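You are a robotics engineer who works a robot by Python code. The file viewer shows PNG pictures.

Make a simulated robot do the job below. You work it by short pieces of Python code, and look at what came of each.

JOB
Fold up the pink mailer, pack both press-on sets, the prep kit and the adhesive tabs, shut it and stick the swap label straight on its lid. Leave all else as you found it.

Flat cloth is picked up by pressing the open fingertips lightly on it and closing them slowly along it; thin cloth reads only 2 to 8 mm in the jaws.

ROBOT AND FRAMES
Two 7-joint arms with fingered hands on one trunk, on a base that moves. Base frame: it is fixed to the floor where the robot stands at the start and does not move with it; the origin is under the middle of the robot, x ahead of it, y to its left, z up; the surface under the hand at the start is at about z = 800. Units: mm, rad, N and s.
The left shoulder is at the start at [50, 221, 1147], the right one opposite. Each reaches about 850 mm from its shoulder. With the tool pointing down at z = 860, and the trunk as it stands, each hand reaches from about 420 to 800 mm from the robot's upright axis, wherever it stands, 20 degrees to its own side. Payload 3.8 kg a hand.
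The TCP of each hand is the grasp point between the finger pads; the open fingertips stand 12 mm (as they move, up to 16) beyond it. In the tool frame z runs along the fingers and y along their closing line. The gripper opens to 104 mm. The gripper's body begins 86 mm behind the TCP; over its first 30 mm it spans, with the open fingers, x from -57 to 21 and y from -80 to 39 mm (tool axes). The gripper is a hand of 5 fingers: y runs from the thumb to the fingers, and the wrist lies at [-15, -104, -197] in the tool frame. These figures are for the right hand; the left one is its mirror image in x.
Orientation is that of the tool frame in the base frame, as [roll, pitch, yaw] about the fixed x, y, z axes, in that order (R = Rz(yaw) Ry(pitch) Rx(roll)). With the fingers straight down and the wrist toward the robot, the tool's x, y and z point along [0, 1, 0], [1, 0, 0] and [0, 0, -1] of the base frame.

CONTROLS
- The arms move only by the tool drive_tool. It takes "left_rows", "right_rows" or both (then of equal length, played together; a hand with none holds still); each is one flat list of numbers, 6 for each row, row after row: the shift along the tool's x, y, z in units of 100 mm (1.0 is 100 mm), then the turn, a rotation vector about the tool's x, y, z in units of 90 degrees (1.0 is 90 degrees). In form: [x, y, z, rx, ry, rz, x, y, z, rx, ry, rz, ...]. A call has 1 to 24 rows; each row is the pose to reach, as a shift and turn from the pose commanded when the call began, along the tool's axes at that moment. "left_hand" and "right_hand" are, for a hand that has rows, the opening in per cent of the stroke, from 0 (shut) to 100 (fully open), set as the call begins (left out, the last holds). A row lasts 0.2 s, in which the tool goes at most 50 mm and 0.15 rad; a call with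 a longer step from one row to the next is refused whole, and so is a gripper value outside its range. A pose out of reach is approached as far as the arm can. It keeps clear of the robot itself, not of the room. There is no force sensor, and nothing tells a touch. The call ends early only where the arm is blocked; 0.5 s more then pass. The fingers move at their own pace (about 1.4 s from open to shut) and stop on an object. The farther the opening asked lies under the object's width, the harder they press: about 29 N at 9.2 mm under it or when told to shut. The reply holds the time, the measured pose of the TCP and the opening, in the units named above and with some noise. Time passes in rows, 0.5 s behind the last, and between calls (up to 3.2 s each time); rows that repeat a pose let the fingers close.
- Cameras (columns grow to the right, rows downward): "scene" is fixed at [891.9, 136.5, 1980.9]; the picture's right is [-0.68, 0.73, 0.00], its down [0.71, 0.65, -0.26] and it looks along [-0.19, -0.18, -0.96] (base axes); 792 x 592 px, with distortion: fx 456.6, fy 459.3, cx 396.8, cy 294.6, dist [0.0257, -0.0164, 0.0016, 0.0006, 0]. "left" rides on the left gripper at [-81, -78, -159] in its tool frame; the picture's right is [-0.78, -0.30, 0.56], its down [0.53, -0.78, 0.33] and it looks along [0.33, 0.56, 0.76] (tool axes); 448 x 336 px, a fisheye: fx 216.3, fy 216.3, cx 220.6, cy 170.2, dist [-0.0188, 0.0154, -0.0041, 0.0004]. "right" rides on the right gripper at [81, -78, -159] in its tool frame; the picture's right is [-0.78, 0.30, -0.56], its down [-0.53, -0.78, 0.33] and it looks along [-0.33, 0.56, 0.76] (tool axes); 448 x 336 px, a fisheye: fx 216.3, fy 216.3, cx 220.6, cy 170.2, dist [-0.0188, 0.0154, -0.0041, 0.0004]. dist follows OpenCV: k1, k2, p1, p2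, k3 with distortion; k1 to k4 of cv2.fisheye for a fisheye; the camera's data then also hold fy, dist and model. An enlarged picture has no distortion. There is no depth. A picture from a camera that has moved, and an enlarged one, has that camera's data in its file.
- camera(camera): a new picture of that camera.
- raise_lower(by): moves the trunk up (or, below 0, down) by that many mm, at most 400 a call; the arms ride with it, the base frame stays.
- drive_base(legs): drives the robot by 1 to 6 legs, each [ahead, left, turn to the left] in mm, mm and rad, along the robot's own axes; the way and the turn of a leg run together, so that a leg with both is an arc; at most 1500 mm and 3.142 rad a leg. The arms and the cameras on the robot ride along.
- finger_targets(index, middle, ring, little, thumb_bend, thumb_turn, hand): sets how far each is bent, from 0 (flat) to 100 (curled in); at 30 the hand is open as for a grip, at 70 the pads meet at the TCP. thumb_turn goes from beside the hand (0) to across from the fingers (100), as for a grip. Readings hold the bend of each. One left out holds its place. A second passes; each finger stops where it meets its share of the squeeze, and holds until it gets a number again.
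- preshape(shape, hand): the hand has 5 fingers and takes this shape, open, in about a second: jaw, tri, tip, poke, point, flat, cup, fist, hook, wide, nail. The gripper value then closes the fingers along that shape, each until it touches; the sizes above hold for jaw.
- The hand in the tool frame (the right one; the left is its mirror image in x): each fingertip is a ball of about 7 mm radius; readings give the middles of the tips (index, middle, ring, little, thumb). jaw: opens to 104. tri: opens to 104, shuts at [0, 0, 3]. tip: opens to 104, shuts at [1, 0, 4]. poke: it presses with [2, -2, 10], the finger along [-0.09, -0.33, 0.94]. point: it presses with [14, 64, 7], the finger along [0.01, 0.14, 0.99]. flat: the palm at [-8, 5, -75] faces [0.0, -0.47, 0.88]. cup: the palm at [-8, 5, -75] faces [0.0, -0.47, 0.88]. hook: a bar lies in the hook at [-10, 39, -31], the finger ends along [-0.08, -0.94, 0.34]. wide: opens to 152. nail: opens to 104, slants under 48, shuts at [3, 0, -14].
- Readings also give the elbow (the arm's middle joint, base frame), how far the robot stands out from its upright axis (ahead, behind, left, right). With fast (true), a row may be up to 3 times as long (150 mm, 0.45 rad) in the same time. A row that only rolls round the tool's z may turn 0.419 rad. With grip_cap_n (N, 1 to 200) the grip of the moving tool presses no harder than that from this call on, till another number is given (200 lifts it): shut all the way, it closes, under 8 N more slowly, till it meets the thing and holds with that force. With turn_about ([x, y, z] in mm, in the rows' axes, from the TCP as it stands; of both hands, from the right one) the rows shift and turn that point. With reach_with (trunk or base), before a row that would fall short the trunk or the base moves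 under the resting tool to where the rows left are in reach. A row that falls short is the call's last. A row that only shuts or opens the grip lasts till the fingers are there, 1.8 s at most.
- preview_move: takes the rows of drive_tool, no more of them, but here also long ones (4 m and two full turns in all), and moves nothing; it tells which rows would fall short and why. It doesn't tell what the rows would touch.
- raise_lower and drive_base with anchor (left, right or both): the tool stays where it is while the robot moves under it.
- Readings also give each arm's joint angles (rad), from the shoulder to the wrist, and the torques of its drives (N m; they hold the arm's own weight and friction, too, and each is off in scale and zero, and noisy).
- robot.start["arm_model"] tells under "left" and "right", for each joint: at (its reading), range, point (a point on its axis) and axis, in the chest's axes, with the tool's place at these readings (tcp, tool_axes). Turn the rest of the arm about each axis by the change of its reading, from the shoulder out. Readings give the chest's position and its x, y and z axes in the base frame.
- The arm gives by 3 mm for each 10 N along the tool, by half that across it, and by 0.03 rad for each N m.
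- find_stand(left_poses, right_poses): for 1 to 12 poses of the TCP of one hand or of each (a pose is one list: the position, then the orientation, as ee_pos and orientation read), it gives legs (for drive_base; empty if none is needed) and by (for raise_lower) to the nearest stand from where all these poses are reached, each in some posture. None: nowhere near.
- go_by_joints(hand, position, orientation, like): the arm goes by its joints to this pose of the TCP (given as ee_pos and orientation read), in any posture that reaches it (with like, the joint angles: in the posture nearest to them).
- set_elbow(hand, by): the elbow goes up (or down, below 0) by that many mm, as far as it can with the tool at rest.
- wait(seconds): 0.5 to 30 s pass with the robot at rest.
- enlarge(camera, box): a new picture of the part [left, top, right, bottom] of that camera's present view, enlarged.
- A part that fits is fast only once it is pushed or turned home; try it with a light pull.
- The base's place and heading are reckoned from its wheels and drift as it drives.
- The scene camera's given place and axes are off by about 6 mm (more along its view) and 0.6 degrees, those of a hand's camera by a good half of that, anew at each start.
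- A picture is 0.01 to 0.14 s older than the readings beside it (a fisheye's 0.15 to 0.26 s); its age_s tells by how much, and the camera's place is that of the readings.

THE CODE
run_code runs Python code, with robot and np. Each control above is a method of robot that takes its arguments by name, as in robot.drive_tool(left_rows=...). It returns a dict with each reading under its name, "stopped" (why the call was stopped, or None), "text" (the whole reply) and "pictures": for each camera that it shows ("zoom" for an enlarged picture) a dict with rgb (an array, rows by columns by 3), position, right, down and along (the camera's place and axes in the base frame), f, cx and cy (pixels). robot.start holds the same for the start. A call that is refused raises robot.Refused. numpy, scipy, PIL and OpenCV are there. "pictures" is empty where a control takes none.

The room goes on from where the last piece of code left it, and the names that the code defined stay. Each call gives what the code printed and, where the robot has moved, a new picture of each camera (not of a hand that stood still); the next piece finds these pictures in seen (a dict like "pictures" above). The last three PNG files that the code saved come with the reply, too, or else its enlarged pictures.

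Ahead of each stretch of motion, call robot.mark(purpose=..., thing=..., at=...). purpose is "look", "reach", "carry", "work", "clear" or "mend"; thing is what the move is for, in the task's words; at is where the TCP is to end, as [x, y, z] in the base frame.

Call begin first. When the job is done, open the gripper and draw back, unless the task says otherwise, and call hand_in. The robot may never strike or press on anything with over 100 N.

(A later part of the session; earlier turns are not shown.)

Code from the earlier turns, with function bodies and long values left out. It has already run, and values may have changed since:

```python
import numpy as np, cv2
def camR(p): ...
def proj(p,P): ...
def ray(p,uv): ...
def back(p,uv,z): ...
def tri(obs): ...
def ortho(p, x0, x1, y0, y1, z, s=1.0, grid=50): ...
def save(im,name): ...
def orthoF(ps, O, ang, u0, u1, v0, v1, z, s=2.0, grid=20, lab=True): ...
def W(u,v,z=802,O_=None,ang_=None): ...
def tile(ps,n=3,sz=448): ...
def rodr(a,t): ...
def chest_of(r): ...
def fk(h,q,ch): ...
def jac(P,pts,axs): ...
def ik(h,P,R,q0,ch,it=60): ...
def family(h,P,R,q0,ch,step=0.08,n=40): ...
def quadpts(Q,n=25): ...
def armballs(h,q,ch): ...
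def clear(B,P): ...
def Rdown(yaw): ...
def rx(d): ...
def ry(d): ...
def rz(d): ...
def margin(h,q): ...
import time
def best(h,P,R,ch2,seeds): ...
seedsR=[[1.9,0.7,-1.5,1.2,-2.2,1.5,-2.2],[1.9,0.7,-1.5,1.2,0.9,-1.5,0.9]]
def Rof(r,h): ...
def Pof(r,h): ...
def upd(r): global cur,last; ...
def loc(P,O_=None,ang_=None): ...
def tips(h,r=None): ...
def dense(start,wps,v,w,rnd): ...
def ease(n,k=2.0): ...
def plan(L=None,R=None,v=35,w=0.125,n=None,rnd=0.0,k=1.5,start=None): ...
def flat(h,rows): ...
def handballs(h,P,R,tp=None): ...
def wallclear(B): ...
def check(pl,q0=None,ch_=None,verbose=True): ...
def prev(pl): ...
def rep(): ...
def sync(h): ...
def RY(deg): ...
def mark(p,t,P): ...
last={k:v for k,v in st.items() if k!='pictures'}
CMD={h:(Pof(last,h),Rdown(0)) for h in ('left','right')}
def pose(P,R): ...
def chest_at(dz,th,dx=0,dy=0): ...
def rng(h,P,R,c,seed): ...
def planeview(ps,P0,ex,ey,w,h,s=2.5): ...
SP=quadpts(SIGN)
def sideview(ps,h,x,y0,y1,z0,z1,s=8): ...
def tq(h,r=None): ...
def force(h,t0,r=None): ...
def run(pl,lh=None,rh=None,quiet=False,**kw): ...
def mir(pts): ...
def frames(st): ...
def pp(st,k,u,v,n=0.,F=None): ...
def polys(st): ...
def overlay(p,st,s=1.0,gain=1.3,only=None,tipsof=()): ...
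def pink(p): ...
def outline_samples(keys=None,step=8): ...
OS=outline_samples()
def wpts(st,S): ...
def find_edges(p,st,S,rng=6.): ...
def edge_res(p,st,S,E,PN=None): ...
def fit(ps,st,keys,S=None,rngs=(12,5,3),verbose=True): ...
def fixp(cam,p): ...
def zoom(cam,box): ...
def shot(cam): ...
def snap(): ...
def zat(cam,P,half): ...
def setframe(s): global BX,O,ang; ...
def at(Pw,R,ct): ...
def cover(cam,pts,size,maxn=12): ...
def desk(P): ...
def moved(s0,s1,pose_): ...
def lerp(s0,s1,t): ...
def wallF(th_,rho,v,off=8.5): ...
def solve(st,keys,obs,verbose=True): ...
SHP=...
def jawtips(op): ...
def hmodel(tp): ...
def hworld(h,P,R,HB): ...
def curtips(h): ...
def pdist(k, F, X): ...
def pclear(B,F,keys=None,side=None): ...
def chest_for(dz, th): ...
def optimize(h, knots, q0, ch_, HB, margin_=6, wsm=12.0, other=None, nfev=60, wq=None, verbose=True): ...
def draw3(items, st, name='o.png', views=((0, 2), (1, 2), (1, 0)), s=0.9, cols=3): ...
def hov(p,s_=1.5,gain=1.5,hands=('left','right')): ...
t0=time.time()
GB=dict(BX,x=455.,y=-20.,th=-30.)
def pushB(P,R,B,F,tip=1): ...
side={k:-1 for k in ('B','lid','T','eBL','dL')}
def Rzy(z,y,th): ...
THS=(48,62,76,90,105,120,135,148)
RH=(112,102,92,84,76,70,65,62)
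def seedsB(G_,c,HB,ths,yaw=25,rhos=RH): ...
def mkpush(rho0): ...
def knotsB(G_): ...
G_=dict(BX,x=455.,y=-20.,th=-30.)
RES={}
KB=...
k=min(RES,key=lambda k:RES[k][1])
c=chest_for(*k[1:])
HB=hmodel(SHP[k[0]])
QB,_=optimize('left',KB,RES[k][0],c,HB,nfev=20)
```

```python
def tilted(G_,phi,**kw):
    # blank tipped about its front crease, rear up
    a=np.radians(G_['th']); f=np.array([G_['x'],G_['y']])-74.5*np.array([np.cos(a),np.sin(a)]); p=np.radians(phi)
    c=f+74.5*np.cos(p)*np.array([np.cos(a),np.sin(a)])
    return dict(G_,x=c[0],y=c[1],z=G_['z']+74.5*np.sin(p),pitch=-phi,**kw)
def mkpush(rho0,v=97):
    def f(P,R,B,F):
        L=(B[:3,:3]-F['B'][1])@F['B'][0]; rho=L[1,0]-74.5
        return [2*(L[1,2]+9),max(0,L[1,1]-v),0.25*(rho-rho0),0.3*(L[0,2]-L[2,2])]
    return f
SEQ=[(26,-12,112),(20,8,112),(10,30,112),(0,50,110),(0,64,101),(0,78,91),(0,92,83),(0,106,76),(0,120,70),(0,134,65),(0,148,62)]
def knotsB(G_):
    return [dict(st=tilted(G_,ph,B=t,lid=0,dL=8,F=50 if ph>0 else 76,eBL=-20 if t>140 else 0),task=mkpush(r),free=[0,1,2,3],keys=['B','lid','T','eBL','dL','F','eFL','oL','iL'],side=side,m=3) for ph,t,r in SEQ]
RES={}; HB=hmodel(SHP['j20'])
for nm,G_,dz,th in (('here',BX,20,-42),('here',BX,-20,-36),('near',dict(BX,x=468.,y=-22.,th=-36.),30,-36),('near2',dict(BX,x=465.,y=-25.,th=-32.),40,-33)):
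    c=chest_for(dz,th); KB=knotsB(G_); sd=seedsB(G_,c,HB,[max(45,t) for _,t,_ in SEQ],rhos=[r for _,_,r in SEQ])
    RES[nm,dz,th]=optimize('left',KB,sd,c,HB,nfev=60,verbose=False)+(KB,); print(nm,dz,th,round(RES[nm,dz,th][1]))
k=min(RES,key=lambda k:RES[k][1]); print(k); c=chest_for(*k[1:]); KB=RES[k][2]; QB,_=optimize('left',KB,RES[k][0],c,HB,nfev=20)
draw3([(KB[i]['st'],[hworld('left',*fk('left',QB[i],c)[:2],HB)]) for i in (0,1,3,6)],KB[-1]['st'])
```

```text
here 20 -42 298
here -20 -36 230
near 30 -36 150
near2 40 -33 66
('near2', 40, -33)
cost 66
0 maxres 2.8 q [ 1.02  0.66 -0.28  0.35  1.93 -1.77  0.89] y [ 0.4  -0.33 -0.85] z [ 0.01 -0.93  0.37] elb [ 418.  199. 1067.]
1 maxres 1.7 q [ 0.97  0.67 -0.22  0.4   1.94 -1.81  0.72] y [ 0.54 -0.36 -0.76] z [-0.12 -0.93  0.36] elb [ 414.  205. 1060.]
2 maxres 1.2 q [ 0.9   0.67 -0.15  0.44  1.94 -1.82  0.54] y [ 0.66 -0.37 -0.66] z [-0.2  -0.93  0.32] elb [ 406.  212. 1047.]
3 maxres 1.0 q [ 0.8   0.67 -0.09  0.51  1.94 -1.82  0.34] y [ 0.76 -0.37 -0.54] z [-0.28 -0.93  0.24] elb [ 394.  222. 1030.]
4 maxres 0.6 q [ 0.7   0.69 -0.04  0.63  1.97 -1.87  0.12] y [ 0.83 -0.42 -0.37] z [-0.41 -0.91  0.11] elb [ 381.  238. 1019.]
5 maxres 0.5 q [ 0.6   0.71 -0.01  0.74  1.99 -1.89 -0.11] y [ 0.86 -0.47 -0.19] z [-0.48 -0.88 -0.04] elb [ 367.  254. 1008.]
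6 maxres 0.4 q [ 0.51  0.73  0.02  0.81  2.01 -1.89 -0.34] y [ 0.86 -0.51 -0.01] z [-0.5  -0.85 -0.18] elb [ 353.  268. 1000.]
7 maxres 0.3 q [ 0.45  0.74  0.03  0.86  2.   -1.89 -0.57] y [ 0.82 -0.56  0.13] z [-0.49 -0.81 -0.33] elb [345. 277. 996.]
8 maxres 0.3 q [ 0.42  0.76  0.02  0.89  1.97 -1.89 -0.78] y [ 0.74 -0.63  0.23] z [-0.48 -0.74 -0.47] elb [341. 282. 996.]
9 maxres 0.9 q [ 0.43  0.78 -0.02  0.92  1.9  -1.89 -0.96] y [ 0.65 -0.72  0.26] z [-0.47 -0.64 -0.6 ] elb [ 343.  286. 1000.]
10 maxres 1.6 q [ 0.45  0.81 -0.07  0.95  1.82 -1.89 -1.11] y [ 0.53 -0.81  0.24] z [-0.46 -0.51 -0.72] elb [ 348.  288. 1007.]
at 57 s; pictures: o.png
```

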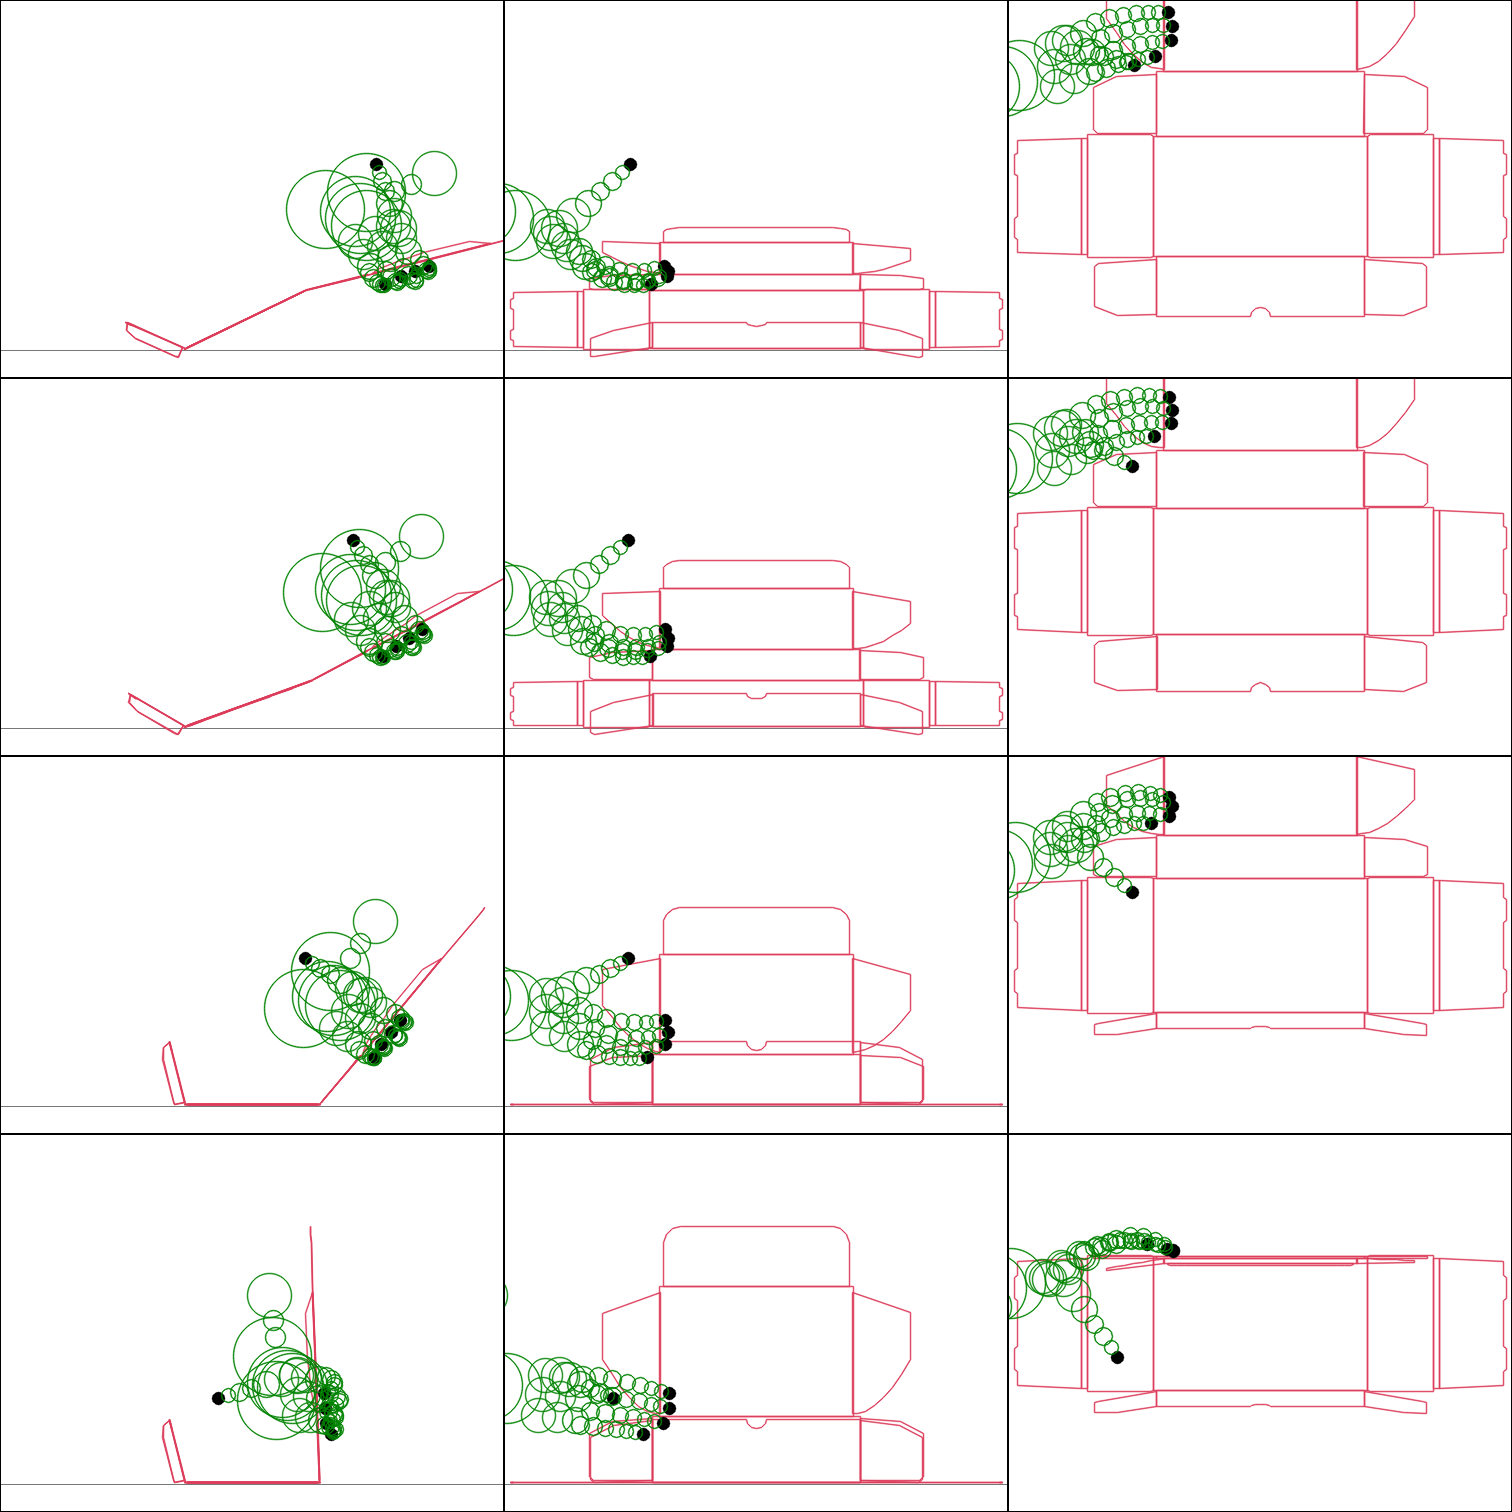

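```python
def mkins(rho0,v,n0):
    def f(P,R,B,F):
        L=(B[:3,:3]-F['B'][1])@F['B'][0]; rho=L[1,0]-74.5
        return [0.7*(L[1,2]-n0),0.7*(L[:,1].min()-v),0.2*(rho-rho0),0.2*(L[0,2]-L[2,2])]
    return f
SEQ=[(33,-12,108),(24,8,110),(12,30,110),(0,52,108),(0,66,100),(0,80,91),(0,93,83),(0,106,76),(0,120,70),(0,134,65),(0,148,62)]
KEYS=['B','lid','T','eBL','dL','F','eFL','oL','iL']
def knotsB(G_):
    K=[dict(st=tilted(G_,33,B=-12,F=50),task=mkins(105,v,n0),keys=KEYS,side=side,m=7) for v,n0 in ((192,-22),(160,-22),(128,-20))]
    return K+[dict(st=tilted(G_,ph,B=t,lid=0,dL=8,F=50 if ph>0 else 76,eBL=-20 if t>140 else 0),task=mkpush(r),free=[0,1,2,3],keys=KEYS,side=side,m=3) for ph,t,r in SEQ]
RES={}
for nm,G_,dz,th in (('a',dict(BX,x=467.,y=-32.,th=-25.),20,-35),('a',dict(BX,x=467.,y=-32.,th=-25.),50,-35),('a',dict(BX,x=467.,y=-32.,th=-25.),20,-28)):
    c=chest_for(dz,th); KB=knotsB(G_); sd=seedsB(G_,c,HB,[45]*3+[max(45,t) for _,t,_ in SEQ],rhos=[110]*3+[r for _,_,r in SEQ])
    for i in range(3):
        P,R,_,_=fk('left',sd[i],c); sd[i]=ik('left',P+rz(G_['th'])@np.array([-10,30*(3-i),10]),R,sd[i],c)[0]
    RES[nm,dz,th]=optimize('left',KB,sd,c,HB,nfev=60,verbose=False)+(KB,); print(nm,dz,th,round(RES[nm,dz,th][1]))
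    for nm2,u,v,z,yaw in (('lever',-140,-20,825,30),('hold',-10,10,810,25),('hold0',-10,10,810,5)):
        R=Rdown(np.radians(G_['th']+yaw))@rx(-8); P=W(u,v,z,np.array([G_['x'],G_['y']]),np.radians(G_['th']))-R@np.array([-11,83,-12])
        print('   ',nm2,rng('right',P,R,c,seedsR[0]),rng('right',P,R,c,last['right_joint angles']))
k=min(RES,key=lambda k:RES[k][1]); print(k); c=chest_for(*k[1:]); KB=RES[k][2]; QB,_=optimize('left',KB,RES[k][0],c,HB,nfev=20)
draw3([(KB[i]['st'],[hworld('left',*fk('left',QB[i],c)[:2],HB)]) for i in (0,3,6,13)],KB[-1]['st'])
```

```text
a 20 -35 41
    lever 108..122(4) 108..122(4)
    hold 94..121(6) 93..120(6)
    hold0 95..97(3) 95..96(3)
a 50 -35 54
    lever 129..129(1) 126..130(2)
    hold 106..129(5) 106..130(5)
    hold0 116..117(2) 116..116(2)
a 20 -28 41
    lever 79..109(5) 79..109(5)
    hold 76..109(7) 75..123(8)
    hold0 71..77(5) 70..80(5)
('a', 20, -28)
cost 41
0 maxres 0.3 q [ 1.06  0.83 -0.67  0.35  2.4  -1.76  0.95] y [ 0.39 -0.37 -0.85] z [ 0.09 -0.9   0.43] elb [ 400.  269. 1063.]
1 maxres 0.2 q [ 1.07  0.78 -0.67  0.36  2.4  -1.78  0.92] y [ 0.38 -0.42 -0.82] z [ 0.01 -0.89  0.45] elb [ 403.  256. 1058.]
2 maxres 0.1 q [ 1.07  0.74 -0.66  0.37  2.39 -1.81  0.88] y [ 0.39 -0.46 -0.8 ] z [-0.08 -0.88  0.47] elb [ 404.  244. 1053.]
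3 maxres 1.1 q [ 1.08  0.7  -0.66  0.4   2.38 -1.83  0.81] y [ 0.42 -0.51 -0.75] z [-0.2  -0.86  0.47] elb [ 406.  233. 1051.]
4 maxres 0.5 q [ 1.08  0.69 -0.66  0.43  2.36 -1.82  0.68] y [ 0.5 -0.5 -0.7] z [-0.28 -0.87  0.41] elb [ 406.  230. 1050.]
5 maxres 0.2 q [ 1.06  0.7  -0.67  0.46  2.33 -1.79  0.52] y [ 0.6  -0.47 -0.65] z [-0.35 -0.88  0.31] elb [ 404.  235. 1047.]
6 maxres 0.2 q [ 1.02  0.73 -0.69  0.5   2.29 -1.78  0.33] y [ 0.67 -0.46 -0.58] z [-0.45 -0.88  0.18] elb [ 399.  244. 1043.]
7 maxres 0.1 q [ 1.    0.78 -0.7   0.59  2.28 -1.84  0.12] y [ 0.71 -0.54 -0.46] z [-0.59 -0.81  0.04] elb [ 396.  257. 1045.]
8 maxres 0.1 q [ 0.99  0.82 -0.73  0.67  2.25 -1.87 -0.09] y [ 0.7  -0.63 -0.34] z [-0.69 -0.71 -0.11] elb [ 393.  270. 1046.]
9 maxres 0.1 q [ 0.97  0.86 -0.76  0.75  2.22 -1.89 -0.3 ] y [ 0.66 -0.71 -0.24] z [-0.75 -0.61 -0.26] elb [ 390.  280. 1048.]
10 maxres 0.0 q [ 0.97  0.89 -0.79  0.81  2.18 -1.89 -0.5 ] y [ 0.59 -0.79 -0.15] z [-0.77 -0.5  -0.41] elb [ 388.  286. 1050.]
11 maxres 0.3 q [ 0.97  0.91 -0.83  0.87  2.14 -1.88 -0.68] y [ 0.5  -0.86 -0.09] z [-0.75 -0.38 -0.54] elb [ 387.  291. 1052.]
12 maxres 0.9 q [ 0.98  0.93 -0.88  0.92  2.09 -1.86 -0.86] y [ 0.39 -0.92 -0.04] z [-0.71 -0.27 -0.65] elb [ 386.  294. 1055.]
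13 maxres 1.7 q [ 0.98  0.94 -0.91  0.96  2.04 -1.83 -1.02] y [ 0.28 -0.96 -0.02] z [-0.65 -0.18 -0.74] elb [ 386.  297. 1057.]
at 57 s; pictures: o.png
```

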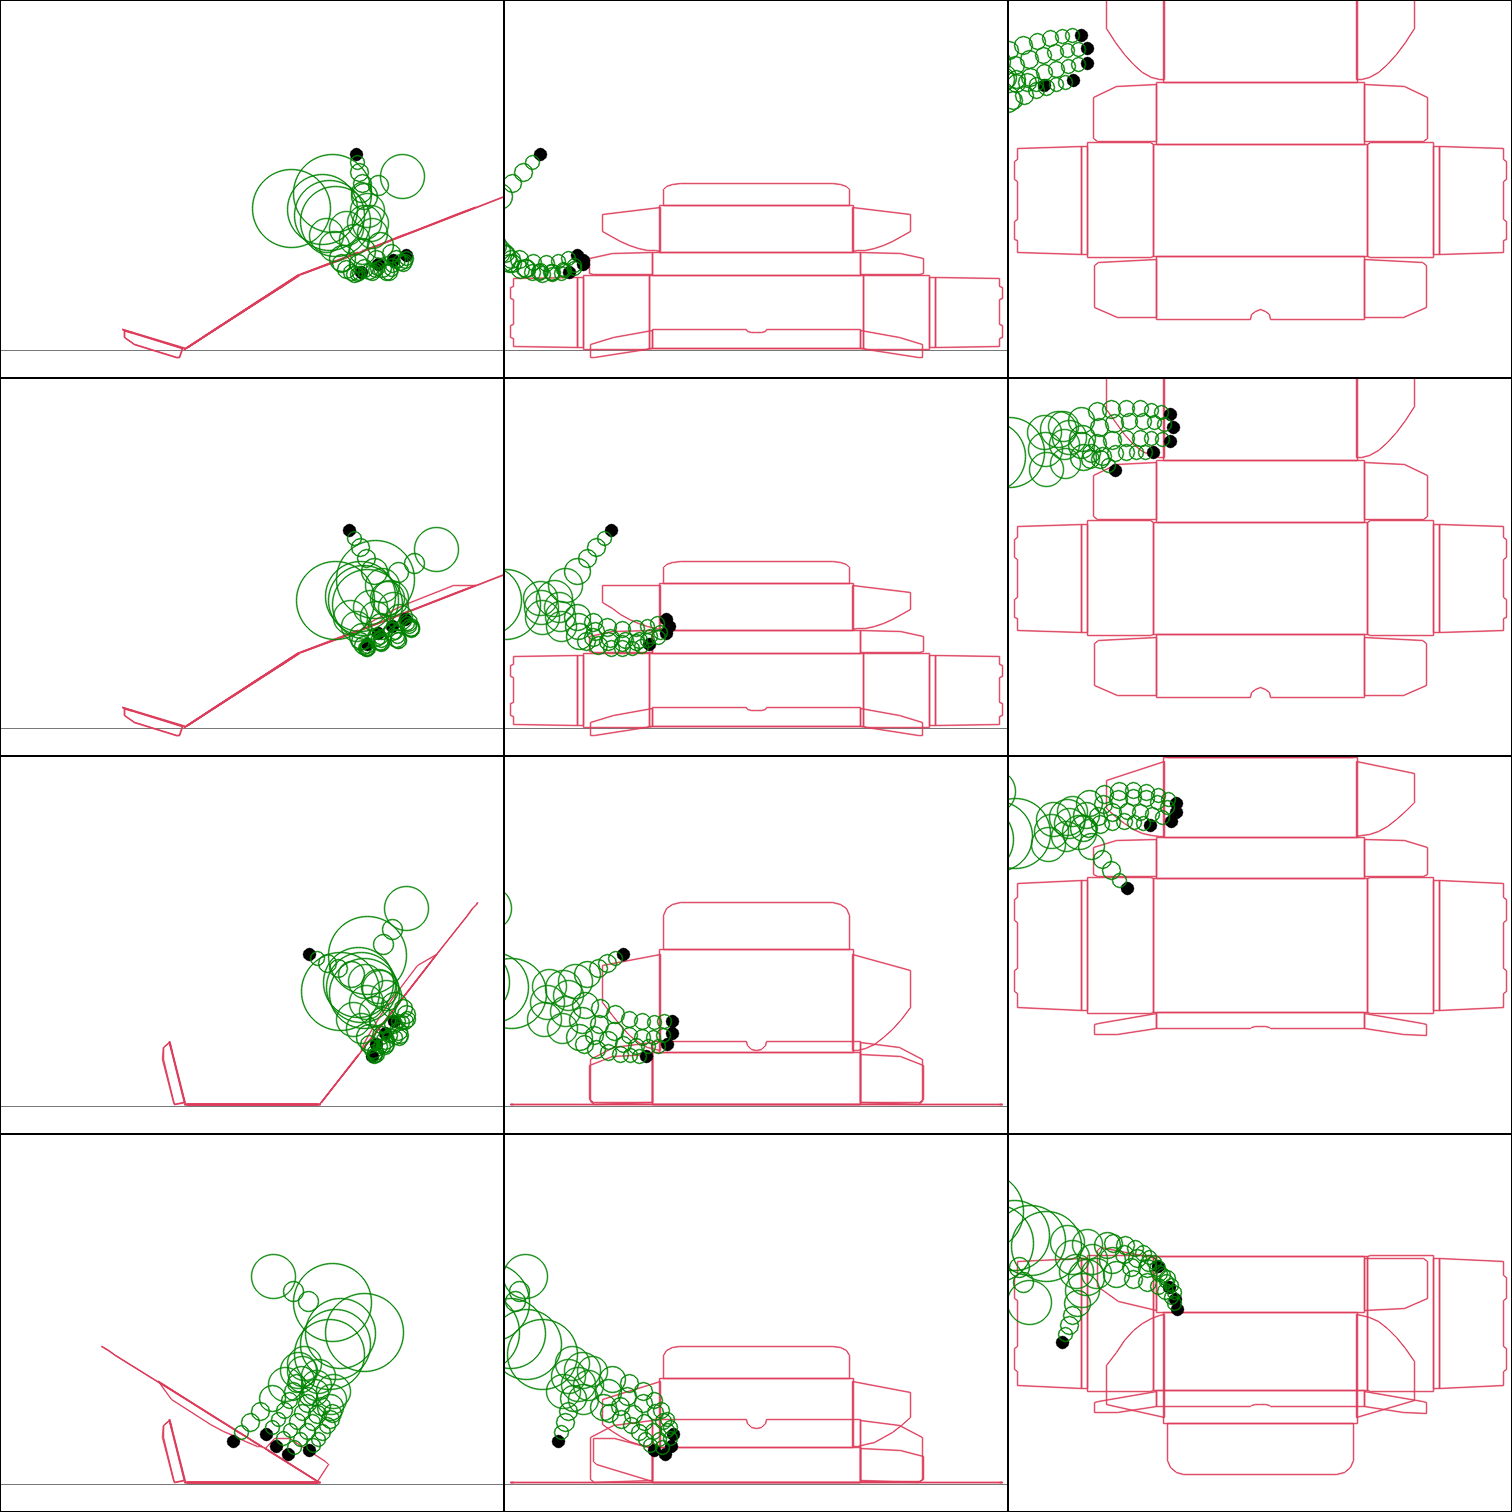

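```python
G=dict(BX,x=470.,y=-27.,th=-25.)
PL,RLc=CMD['left']; PR,RR=CMD['right']; r0=(PR+[0,0,4],RR)
m=lerp(BX,G,1.06)
lup=[(PL+W(4,0,45)-W(0,0,0),RLc),(W(-60,150,960),RY(-30)@rx(-10))]
pl=plan(L=lup,v=30,rnd=0.7); check(pl)
pl2=plan(R=[r0,moved(BX,lerp(BX,m,0.5),r0),moved(BX,m,r0)],v=8,w=0.035); check(pl2)
n=len(pl2['right']); k=3
pl={'left':pl['left']+[pl['left'][-1]]*(n+k-len(pl['left'])),'right':[CMD['right']]*k+pl2['right']}; check(pl)
mark('work','pink mailer',pl['right'][-1][0]); run(pl)
s=fit(cover('scene',wpts(G,OS)[0],132),G,['x','y','th'],rngs=(25,15,5,3))
b=zat('scene',W(0,0),130); save(overlay(b,s),'o.png')
```

```text
n 8 errL 0.1 margL 0.57 errR 0.0 margR 0.33 | hands 41 sign 47 wall 298 
  qL [ 1.    1.37 -1.28  1.72  2.07 -0.66 -0.94] [ 268.  434. 1231.] 
  qR [ 1.06  0.13 -1.7   1.08 -2.54  0.62 -2.27] [ 167. -311. 1117.]
n 11 errL 0.0 margL 0.65 errR 0.0 margR 0.25 | hands 44 sign 40 wall 298 
  qL [ 0.83  1.26 -1.48  1.86  1.47 -0.21 -0.4 ] [ 273.  420. 1193.] 
  qR [ 1.14  0.13 -1.81  1.06 -2.14  0.45 -2.75] [ 177. -314. 1135.]
n 14 errL 0.1 margL 0.57 errR 0.0 margR 0.25 | hands 41 sign 40 wall 298 
  qL [ 1.    1.37 -1.28  1.72  2.07 -0.66 -0.94] [ 268.  434. 1231.] 
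  qR [ 1.14  0.13 -1.81  1.06 -2.14  0.45 -2.75] [ 177. -314. 1135.]
L loc [-60.3 150.7 961.2] dev [-0.3  0.7  1.2] drot [-0.2 -0.1  0.2] open 47.0 q [ 0.95  1.37 -1.23  1.72  2.06 -0.66 -0.93] elb [ 266.  437. 1229.]
R loc [ 43.5 -25.9 796.6] dev [ 5.2  4.8 11.9] drot [ 0.5 -0.2 -0.5] open 153.6 q [ 1.15  0.14 -1.79  1.08 -2.13  0.47 -2.75] elb [ 179. -318. 1136.]
  sign clr 35 chest [-18.0, 5.8, 1273.5] t 59.8 stopped None
{'x': 471.11, 'y': -18.58, 'th': -27.23} n 32 rms 1.37
at 60 s; pictures: scene, right, left, o.png
```

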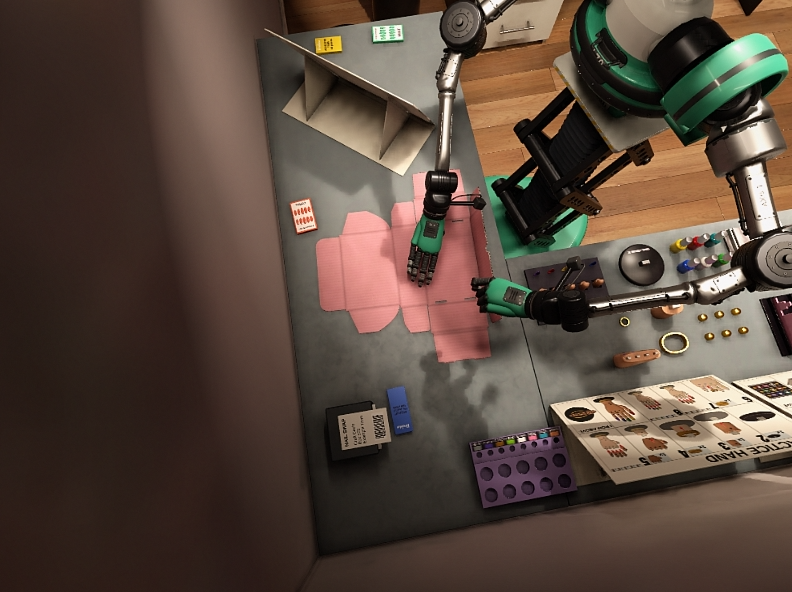

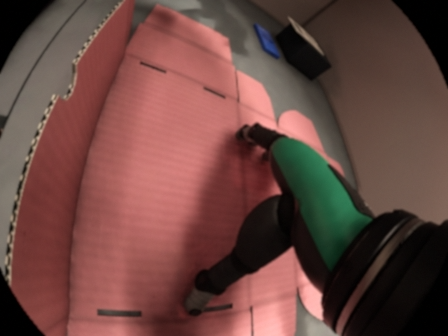

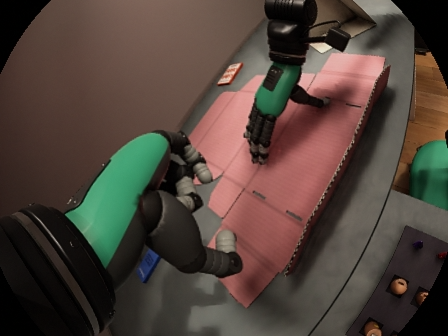

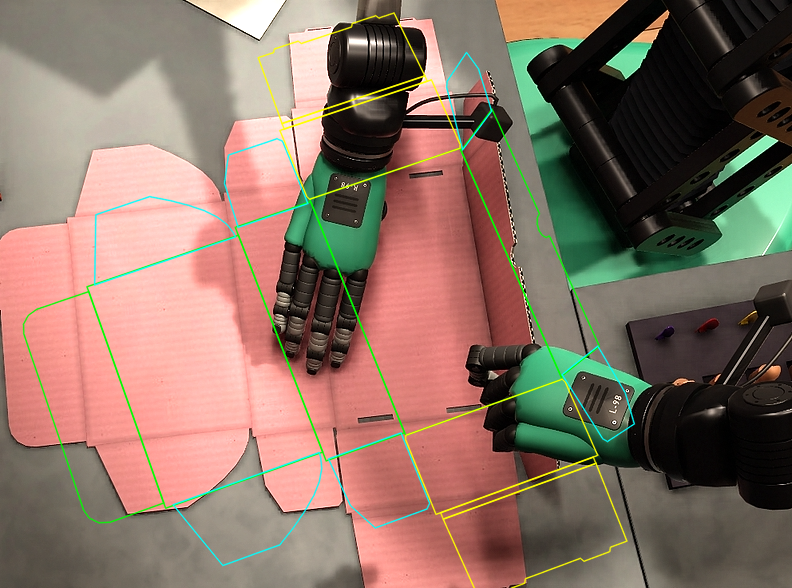

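```python
s=fit(cover('scene',wpts(BX,OS)[0],132),BX,['x','y','th'],rngs=(15,5,3)); setframe(s)
def lifted(G_,h,phi,du=0,**kw):
    a=np.radians(G_['th']); e=np.array([np.cos(a),np.sin(a)]); f=np.array([G_['x'],G_['y']])+(du-74.5)*e; p=np.radians(phi)
    c=f+74.5*np.cos(p)*e
    return dict(G_,x=c[0],y=c[1],z=G_['z']+h-74.5*np.sin(p),pitch=phi,F=90-phi,**kw)
G=dict(BX,x=470.,y=-27.,th=-25.)
def knotsB(G_,S0_):
    K=[dict(st=S0_,task=mkins(100,v,n0),keys=KEYS,side=side,m=6) for v,n0 in ((192,-20),(160,-20),(128,-18))]
    K+=[dict(st=s_,task=mkpush(r),free=[0,1,2,3],keys=KEYS,side=side,m=3) for s_,r in ((S0_,100),(lifted(G_,110,12,10,B=0),104),(lifted(G_,0,-16,0,B=8),108))]
    return K+[dict(st=tilted(G_,ph,B=t,lid=0,dL=8,F=76,eBL=-20 if t>140 else 0),task=mkpush(r),free=[0,1,2,3],keys=KEYS,side=side,m=3) for ph,t,r in SEQ[2:]]
SL=lifted(G,225,38,20,B=4,lid=4); print(loc(pp(SL,'T',360,0),np.array([G['x'],G['y']]),np.radians(G['th'])))
Q0=np.vstack([QB[:5],QB[4:5],QB[5:]]); RES={}
for dz,th in ((20,-21.1),(20,-30)):
    c=chest_for(dz,th); KB=knotsB(G,SL); RES[dz,th]=optimize('left',KB,Q0,c,HB,nfev=60,verbose=(th==-21.1)); print(dz,th,RES[dz,th][1])
    for nm2,s_,k_,u,v,n_,tl in (('pinch0',BX,'F',-126,-35,0,-14),('lift',SL,'F',-126,-35,0,0),('down',dict(G,F=90),'F',-126,-35,0,0),('hold',G,'base',-85,-15,-10,0)):
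        R=Rdown(np.radians(s_['th']))@rx(tl); P=pp(s_,k_,u,v,n_)
        print('   ',nm2,P.round(),rng('right',P,R,c,seedsR[0]),ik('right',P,R,last['right_joint angles'],c,200))
c=chest_for(20,-21.1); QB2=RES[20,-21.1][0]
draw3([(KB[i]['st'],[hworld('left',*fk('left',QB2[i],c)[:2],HB)]) for i in (0,3,4,5)],KB[-1]['st'])
```

```text
{'x': 495.02, 'y': -35.86, 'th': -40.66} n 306 rms 0.57
[307.45   0.   789.17]
cost 1496
0 maxres 2.3 q [ 1.06  0.71 -0.68  0.35  2.35 -1.63  1.45] y [ 0.05 -0.46 -0.89] z [ 0.48 -0.77  0.43] elb [ 373.  283. 1049.]
1 maxres 2.9 q [ 1.07  0.67 -0.67  0.35  2.33 -1.7   1.36] y [ 0.07 -0.47 -0.88] z [ 0.35 -0.81  0.47] elb [ 376.  271. 1046.]
2 maxres 4.4 q [ 1.05  0.63 -0.64  0.39  2.31 -1.78  1.28] y [ 0.08 -0.5  -0.86] z [ 0.2  -0.84  0.51] elb [ 375.  262. 1040.]
3 maxres 13.3 q [ 1.03  0.62 -0.59  0.45  2.3  -1.78  1.24] y [ 0.13 -0.53 -0.84] z [ 0.12 -0.83  0.54] elb [ 373.  261. 1034.]
4 maxres 19.3 q [ 1.12  0.6  -0.71  0.48  2.14 -1.53  1.4 ] y [ 0.07 -0.28 -0.96] z [ 0.3  -0.91  0.28] elb [ 383.  251. 1049.]
5 maxres 14.5 q [ 1.06  0.64 -0.69  0.51  2.25 -1.63  1.  ] y [ 0.34 -0.34 -0.88] z [ 0.02 -0.93  0.37] elb [ 375.  263. 1040.]
6 maxres 5.5 q [ 1.05  0.66 -0.68  0.58  2.33 -1.62  0.64] y [ 0.64 -0.36 -0.68] z [-0.2  -0.93  0.31] elb [ 373.  269. 1040.]
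7 maxres 2.1 q [ 0.99  0.68 -0.7   0.63  2.35 -1.61  0.38] y [ 0.75 -0.36 -0.56] z [-0.3  -0.93  0.2 ] elb [ 365.  277. 1030.]
8 maxres 0.4 q [ 0.96  0.72 -0.7   0.69  2.35 -1.67  0.19] y [ 0.79 -0.44 -0.43] z [-0.44 -0.89  0.1 ] elb [ 360.  289. 1029.]
9 maxres 1.2 q [ 0.95  0.75 -0.71  0.75  2.32 -1.73  0.04] y [ 0.79 -0.5  -0.34] z [-0.54 -0.84 -0.02] elb [ 357.  299. 1031.]
10 maxres 2.3 q [ 0.95  0.78 -0.73  0.8   2.27 -1.76 -0.06] y [ 0.77 -0.56 -0.31] z [-0.62 -0.78 -0.12] elb [ 356.  305. 1034.]
11 maxres 3.2 q [ 0.97  0.81 -0.77  0.86  2.18 -1.79 -0.13] y [ 0.72 -0.61 -0.32] z [-0.69 -0.68 -0.24] elb [ 357.  310. 1040.]
12 maxres 3.5 q [ 1.04  0.84 -0.83  0.96  2.06 -1.83 -0.19] y [ 0.64 -0.67 -0.38] z [-0.77 -0.51 -0.39] elb [ 362.  314. 1054.]
13 maxres 4.0 q [ 1.09  0.86 -0.91  1.07  1.96 -1.85 -0.16] y [ 0.56 -0.67 -0.48] z [-0.82 -0.35 -0.46] elb [ 364.  318. 1064.]
14 maxres 4.8 q [ 1.08  0.9  -0.96  1.16  1.92 -1.78 -0.14] y [ 0.57 -0.64 -0.52] z [-0.81 -0.31 -0.5 ] elb [ 360.  328. 1065.]
20 -21.1 1495.5013510681306
    pinch0 [406.  -6. 853.] 57..91(6) (array([ 1.27, -0.16, -1.73,  1.65, -2.76,  2.01, -1.11]), np.float64(2.24496537735787e-05))
    lift [ 406.  -36. 1080.] 87..199(14) (array([ 1.7 ,  0.04, -1.26,  1.86, -2.15,  2.  , -1.5 ]), np.float64(4.035615766156859e-05))
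    down [388. -27. 854.] 47..199(15) (array([ 1.08,  0.09, -1.48,  1.89, -2.81,  1.86, -1.53]), np.float64(3.1012211404309206e-05))
    hold [387.  -5. 793.] 44..99(11) (array([ 1.11,  0.03, -1.66,  1.75, -2.79,  1.72, -1.38]), np.float64(2.1006701661532176e-05))
20 -30 716.817826919958
    pinch0 [406.  -6. 853.] 87..89(3) (array([ 1.26, -0.3 , -1.76,  1.55, -2.79,  1.93, -1.18]), np.float64(2.880966737323848e-07))
    lift [ 406.  -36. 1080.] 103..199(15) (array([ 1.61, -0.14, -1.21,  1.75, -2.29,  2.  , -1.64]), np.float64(2.3687000178104198e-06))
    down [388. -27. 854.] 78..153(12) (array([ 1.1 , -0.05, -1.52,  1.79, -2.8 ,  1.79, -1.6 ]), np.float64(1.91864331171228e-05))
    hold [387.  -5. 793.] 75..96(9) (array([ 1.11, -0.11, -1.69,  1.65, -2.8 ,  1.65, -1.47]), np.float64(2.6544189066923073e-06))
at 60 s; pictures: o.png
```

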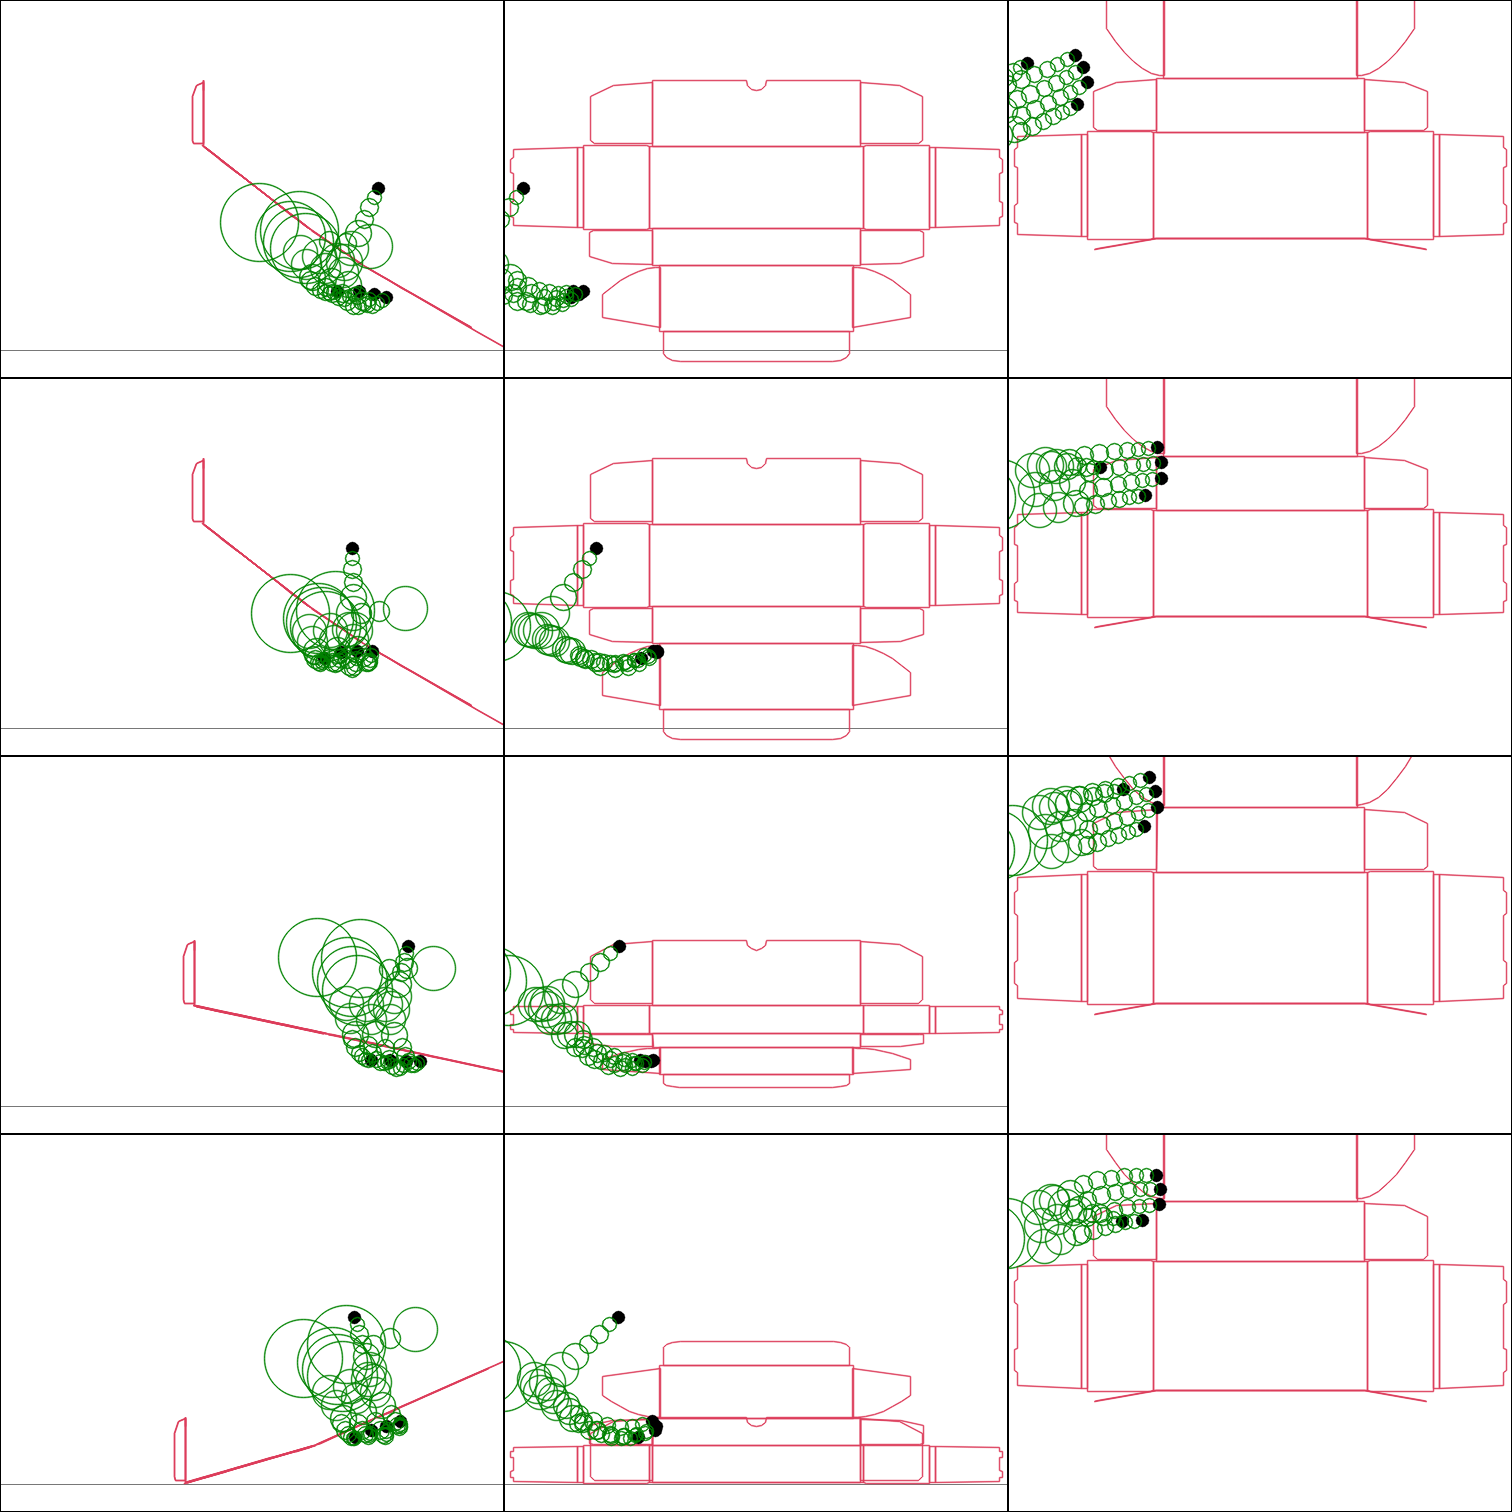

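```python
def trunkclear(h,q,c,dz,th):
    B=armballs(h,q,c)[11:]; L=(B[:,:3]-[2.5,1.5,0])@rz(th); out=[]
    for lo,hi in (([-200,-140,950+dz],[120-dz*.15,140,1100+dz]),([-200,-125,300],[190-dz*.2,125,880+dz*.7])):
        out.append((np.linalg.norm(L-np.clip(L,lo,hi),axis=1)-B[:,3]).min())
    return min(out)
SEQ=[(31,-12,125,112),(22,8,125,110),(11,30,120,105),(0,52,112,100),(0,66,102,98),(0,80,92,97),(0,93,84,97),(0,106,76,97),(0,120,70,97),(0,134,65,97),(0,148,62,97)]
def knotsB(G_):
    K=[dict(st=tilted(G_,31,B=-12,F=50),task=mkins(120,v,n0),keys=KEYS,side=side,m=7) for v,n0 in ((190,-22),(160,-22),(135,-20))]
    return K+[dict(st=tilted(G_,ph,B=t,lid=0,dL=8,F=50 if ph>0 else 76,eBL=-20 if t>140 else 0),task=mkpush(r,v),free=[0,1,2,3],keys=KEYS,side=side,m=3) for ph,t,r,v in SEQ]
RES={}
for G_,dz,th in ((dict(BX,x=475.,y=-30.,th=-22.),20,-21.1),(dict(BX,x=475.,y=-30.,th=-22.),20,-28),(dict(BX,x=475.,y=-30.,th=-22.),60,-28),(dict(BX,x=485.,y=-40.,th=-18.),20,-28)):
    c=chest_for(dz,th); KB=knotsB(G_); r=optimize('left',KB,QB,c,HB,nfev=50,verbose=False); RES[G_['th'],dz,th]=r+(KB,); print(G_['th'],dz,th,round(r[1]),'q0',r[0][0])
    Og=np.array([G_['x'],G_['y']]); ag=np.radians(G_['th']); q=np.array(last['right_joint angles'])
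    for nm2,u,v,z,yaw in (('top',-92,-40,879,45),('lever',-143,-40,832,45),('hold',-95,-45,795,40)):
        q,e=ik('right',W(u,v,z,Og,ag),Rdown(ag+np.radians(yaw)),q,c,200); print('   ',nm2,q,'err %.1f sign %.0f trunk %.0f'%(e*300,clear(armballs('right',q,c),SP),trunkclear('right',q,c,dz,th)),rng('right',W(u,v,z,Og,ag),Rdown(ag+np.radians(yaw)),c,q))
    print('   wing',desk(pp(G_,'iL',-69,270)),desk(pp(G_,'iR',69,-270)),desk(pp(G_,'iR',-69,-270)),'ear',desk(pp(tilted(G_,31,F=50,eFL=0),'eFL',-130,185)),'tuck',pp(G_,'T',357,95))
```

```text
-22.0 20 -21.1 37 q0 [ 1.1   0.71 -0.71  0.35  2.45 -1.6   1.  ]
    top [ 1.38  0.4  -1.6   2.1  -2.44  1.22 -2.12] err 0.0 sign 64 trunk 104 59..169(27)
    lever [ 1.28  0.38 -1.72  2.17 -2.64  1.25 -1.99] err 0.0 sign 67 trunk 53 66..192(20)
    hold [ 1.24  0.39 -1.73  2.   -2.67  1.15 -1.99] err 0.0 sign 50 trunk 58 49..149(18)
   wing [-215.07   -5.87] [271.29 266.34] [306.77 132.98] ear [-118.02  -40.04] tuck [841.59 -75.65 803.  ]
-22.0 20 -28 37 q0 [ 1.03  0.84 -0.64  0.35  2.45 -1.69  0.98]
    top [ 1.39  0.28 -1.61  2.01 -2.4   1.17 -2.19] err 0.0 sign 79 trunk 90 75..172(25)
    lever [ 1.3   0.27 -1.73  2.09 -2.59  1.2  -2.06] err 0.0 sign 83 trunk 39 83..192(19)
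    hold [ 1.26  0.26 -1.74  1.92 -2.63  1.1  -2.06] err 0.0 sign 66 trunk 50 65..157(19)
   wing [-215.07   -5.87] [271.29 266.34] [306.77 132.98] ear [-118.02  -40.04] tuck [841.59 -75.65 803.  ]
-22.0 60 -28 39 q0 [ 0.95  0.82 -0.67  0.35  2.45 -1.58  0.95]
    top [ 1.31  0.27 -1.67  1.94 -2.47  1.09 -2.2 ] err 0.0 sign 96 trunk 96 94..170(24)
    lever [ 1.2   0.27 -1.78  2.   -2.67  1.11 -2.07] err 0.0 sign 102 trunk 43 100..183(17)
    hold [ 1.16  0.25 -1.78  1.81 -2.69  1.01 -2.07] err 0.1 sign 84 trunk 37 81..148(16)
   wing [-215.07   -5.87] [271.29 266.34] [306.77 132.98] ear [-118.02  -40.04] tuck [841.59 -75.65 803.  ]
-18.0 20 -28 39 q0 [ 1.07  0.85 -0.65  0.35  2.36 -1.69  1.06]
    top [ 1.44  0.33 -1.63  1.99 -2.31  1.07 -2.3 ] err 0.0 sign 83 trunk 108 72..147(27)
    lever [ 1.34  0.34 -1.73  2.09 -2.52  1.09 -2.16] err 0.0 sign 85 trunk 58 84..166(23)
    hold [ 1.3   0.31 -1.74  1.9  -2.56  1.01 -2.17] err 0.1 sign 65 trunk 60 65..140(22)
   wing [-202.99   -8.5 ] [263.19 296.98] [307.9  166.42] ear [-103.79  -35.82] tuck [853.88 -59.97 803.  ]
at 60 s; pictures: none, as the robot has not moved
```

```python
G=dict(BX,x=478.,y=-31.,th=-21.5)
PAD=np.array([0,0,3.5])
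RP=RY(0)@rx(-14); pin=at(pp(BX,'F',-124,35),RP,PAD)
above=(pin[0]-RP[:,2]*55,RP)
PR,RR=CMD['right']
park=(W(-10,-110,950),Rdown(np.radians(15)))
pl=plan(L=[above,pin+(18,)],R=[(PR+[0,0,45],RR),park],v=30,rnd=0.7); q=check(pl)
mid1=dict(lerp(BX,G,0.45)); mid1['x']+=3; mid1['y']+=7
pl2=plan(L=[moved(BX,mid1,pin),moved(BX,G,pin)],v=10,w=0.045,rnd=1,start={'left':pin}); pl2['right']=[park]*len(pl2['left']); check(pl2,q)
mark('reach','pink mailer front wall',pin[0])
upd(robot.preshape(shape='jaw',hand='left'))
run(pl,lh=45,rh=4)
print(last['left_fingertips'],last['right_fingertips'],last['right_opening'])
F_=frames(BX)['F']; print((tips('left')-F_[1])@F_[0])
```

```text
n 10 errL 0.0 margL 0.25 errR 0.0 margR 0.28 | hands 81 sign 35 wall 328 
  qL [ 0.59  1.28 -1.33  2.12 -0.1  -0.56  1.34] [ 256.  428. 1181.] 
  qR [ 1.33  0.54 -1.66  1.93 -2.4   1.02 -2.17] [ 134. -422. 1198.]
n 9 errL 0.0 margL 0.27 errR 0.0 margR 0.46 | hands 87 sign 103 wall 341 
  qL [ 0.46  1.13 -1.31  2.25 -0.25 -1.08  1.57] [ 253.  409. 1139.] 
  qR [ 1.33  0.54 -1.66  1.93 -2.4   1.02 -2.17] [ 134. -422. 1198.]
L loc [-86.9  35.5 854.3] dev [ 0.5  0.5 -0.1] drot [ 0.  -0.  -0.1] open 47.9 q [ 0.55  1.27 -1.28  2.11 -0.09 -0.56  1.32] elb [ 255.  429. 1175.]
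R loc [  -6.1 -105.6  960.8] dev [ 3.9  4.4 10.8] drot [ 0.3  0.5 -0.1] open 6.1 q [ 1.37  0.53 -1.66  1.92 -2.35  1.02 -2.18] elb [ 139. -418. 1210.]
  sign clr 106 chest [-17.7, 5.7, 1273.5] t 63.5 stopped None
[[-6.7, 30.8, 4.6], [10.7, 31.4, 3.6], [26.7, 30.5, -0.1], [42.9, 32.9, -11.5], [1.1, -30.9, 2.7]] [[5.4, 5.6, 2.4], [-10.8, 6.6, 1.8], [-28.4, 10.2, -0.6], [-43.6, 13.2, -12.3], [0.0, -4.0, 0.3]] 6.1
[[-122.62   28.81   31.29]
 [-123.63   46.21   31.91]
 [-127.35   62.21   31.04]
 [-138.75   78.39   33.47]
 [-124.6    36.69  -30.4 ]]
at 64 s; pictures: scene, right, left
```

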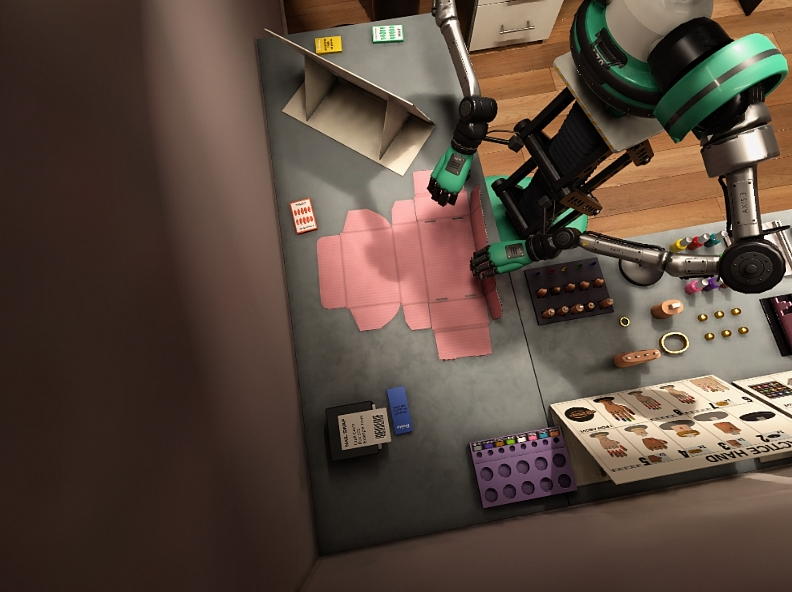

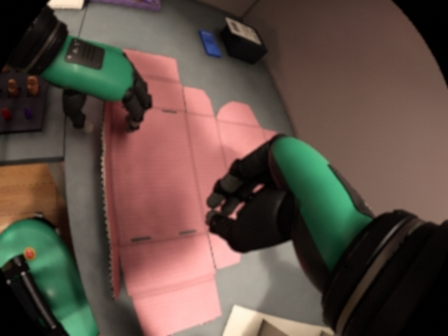

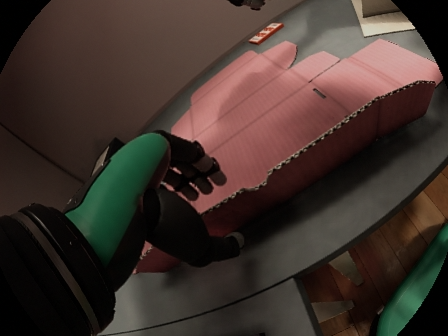

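```python
CMD['right']=(Pof(last,'right')-[0,0,0.5],Rof(last,'right'))
mark('carry','pink mailer',moved(BX,G,pin)[0])
run({'left':[CMD['left']]},lh=0,grip_cap_n=20,quiet=True); print(last['left_opening'],last['left_fingertips'])
up=lambda p,z:(p[0]+[0,0,z],p[1])
pl=plan(L=[up(moved(BX,mid1,pin),1),up(moved(BX,G,pin),1)],v=10,w=0.045,rnd=1); run(pl)
s=fit(cover('scene',wpts(G,OS)[0],132),G,['x','y','th'],rngs=(25,15,5,3))
b=zat('scene',W(0,0),130); save(overlay(b,s),'o.png')
```

```text
0.2 [[-7.1, 2.8, 3.7], [10.7, 3.4, 1.6], [28.5, 2.7, 0.3], [42.3, 4.0, -11.9], [-0.2, -10.0, 1.6]]
L loc [-109.7   -3.5  855.9] dev [ 0.4 -0.5  0.5] drot [-0. -0.  0.] open 0.0 q [ 0.41  1.12 -1.25  2.25 -0.26 -1.08  1.55] elb [ 249.  410. 1134.]
R loc [  -6.1 -105.4  960.7] dev [-0.1  0.2  0.4] drot [0. 0. 0.] open 6.1 q [ 1.37  0.53 -1.66  1.91 -2.35  1.02 -2.18] elb [ 139. -418. 1210.]
  sign clr 106 chest [-17.7, 5.7, 1273.5] t 68.3 stopped None
{'x': 478.2, 'y': -34.13, 'th': -17.96} n 330 rms 0.48
at 68 s; pictures: scene, left, o.png
```

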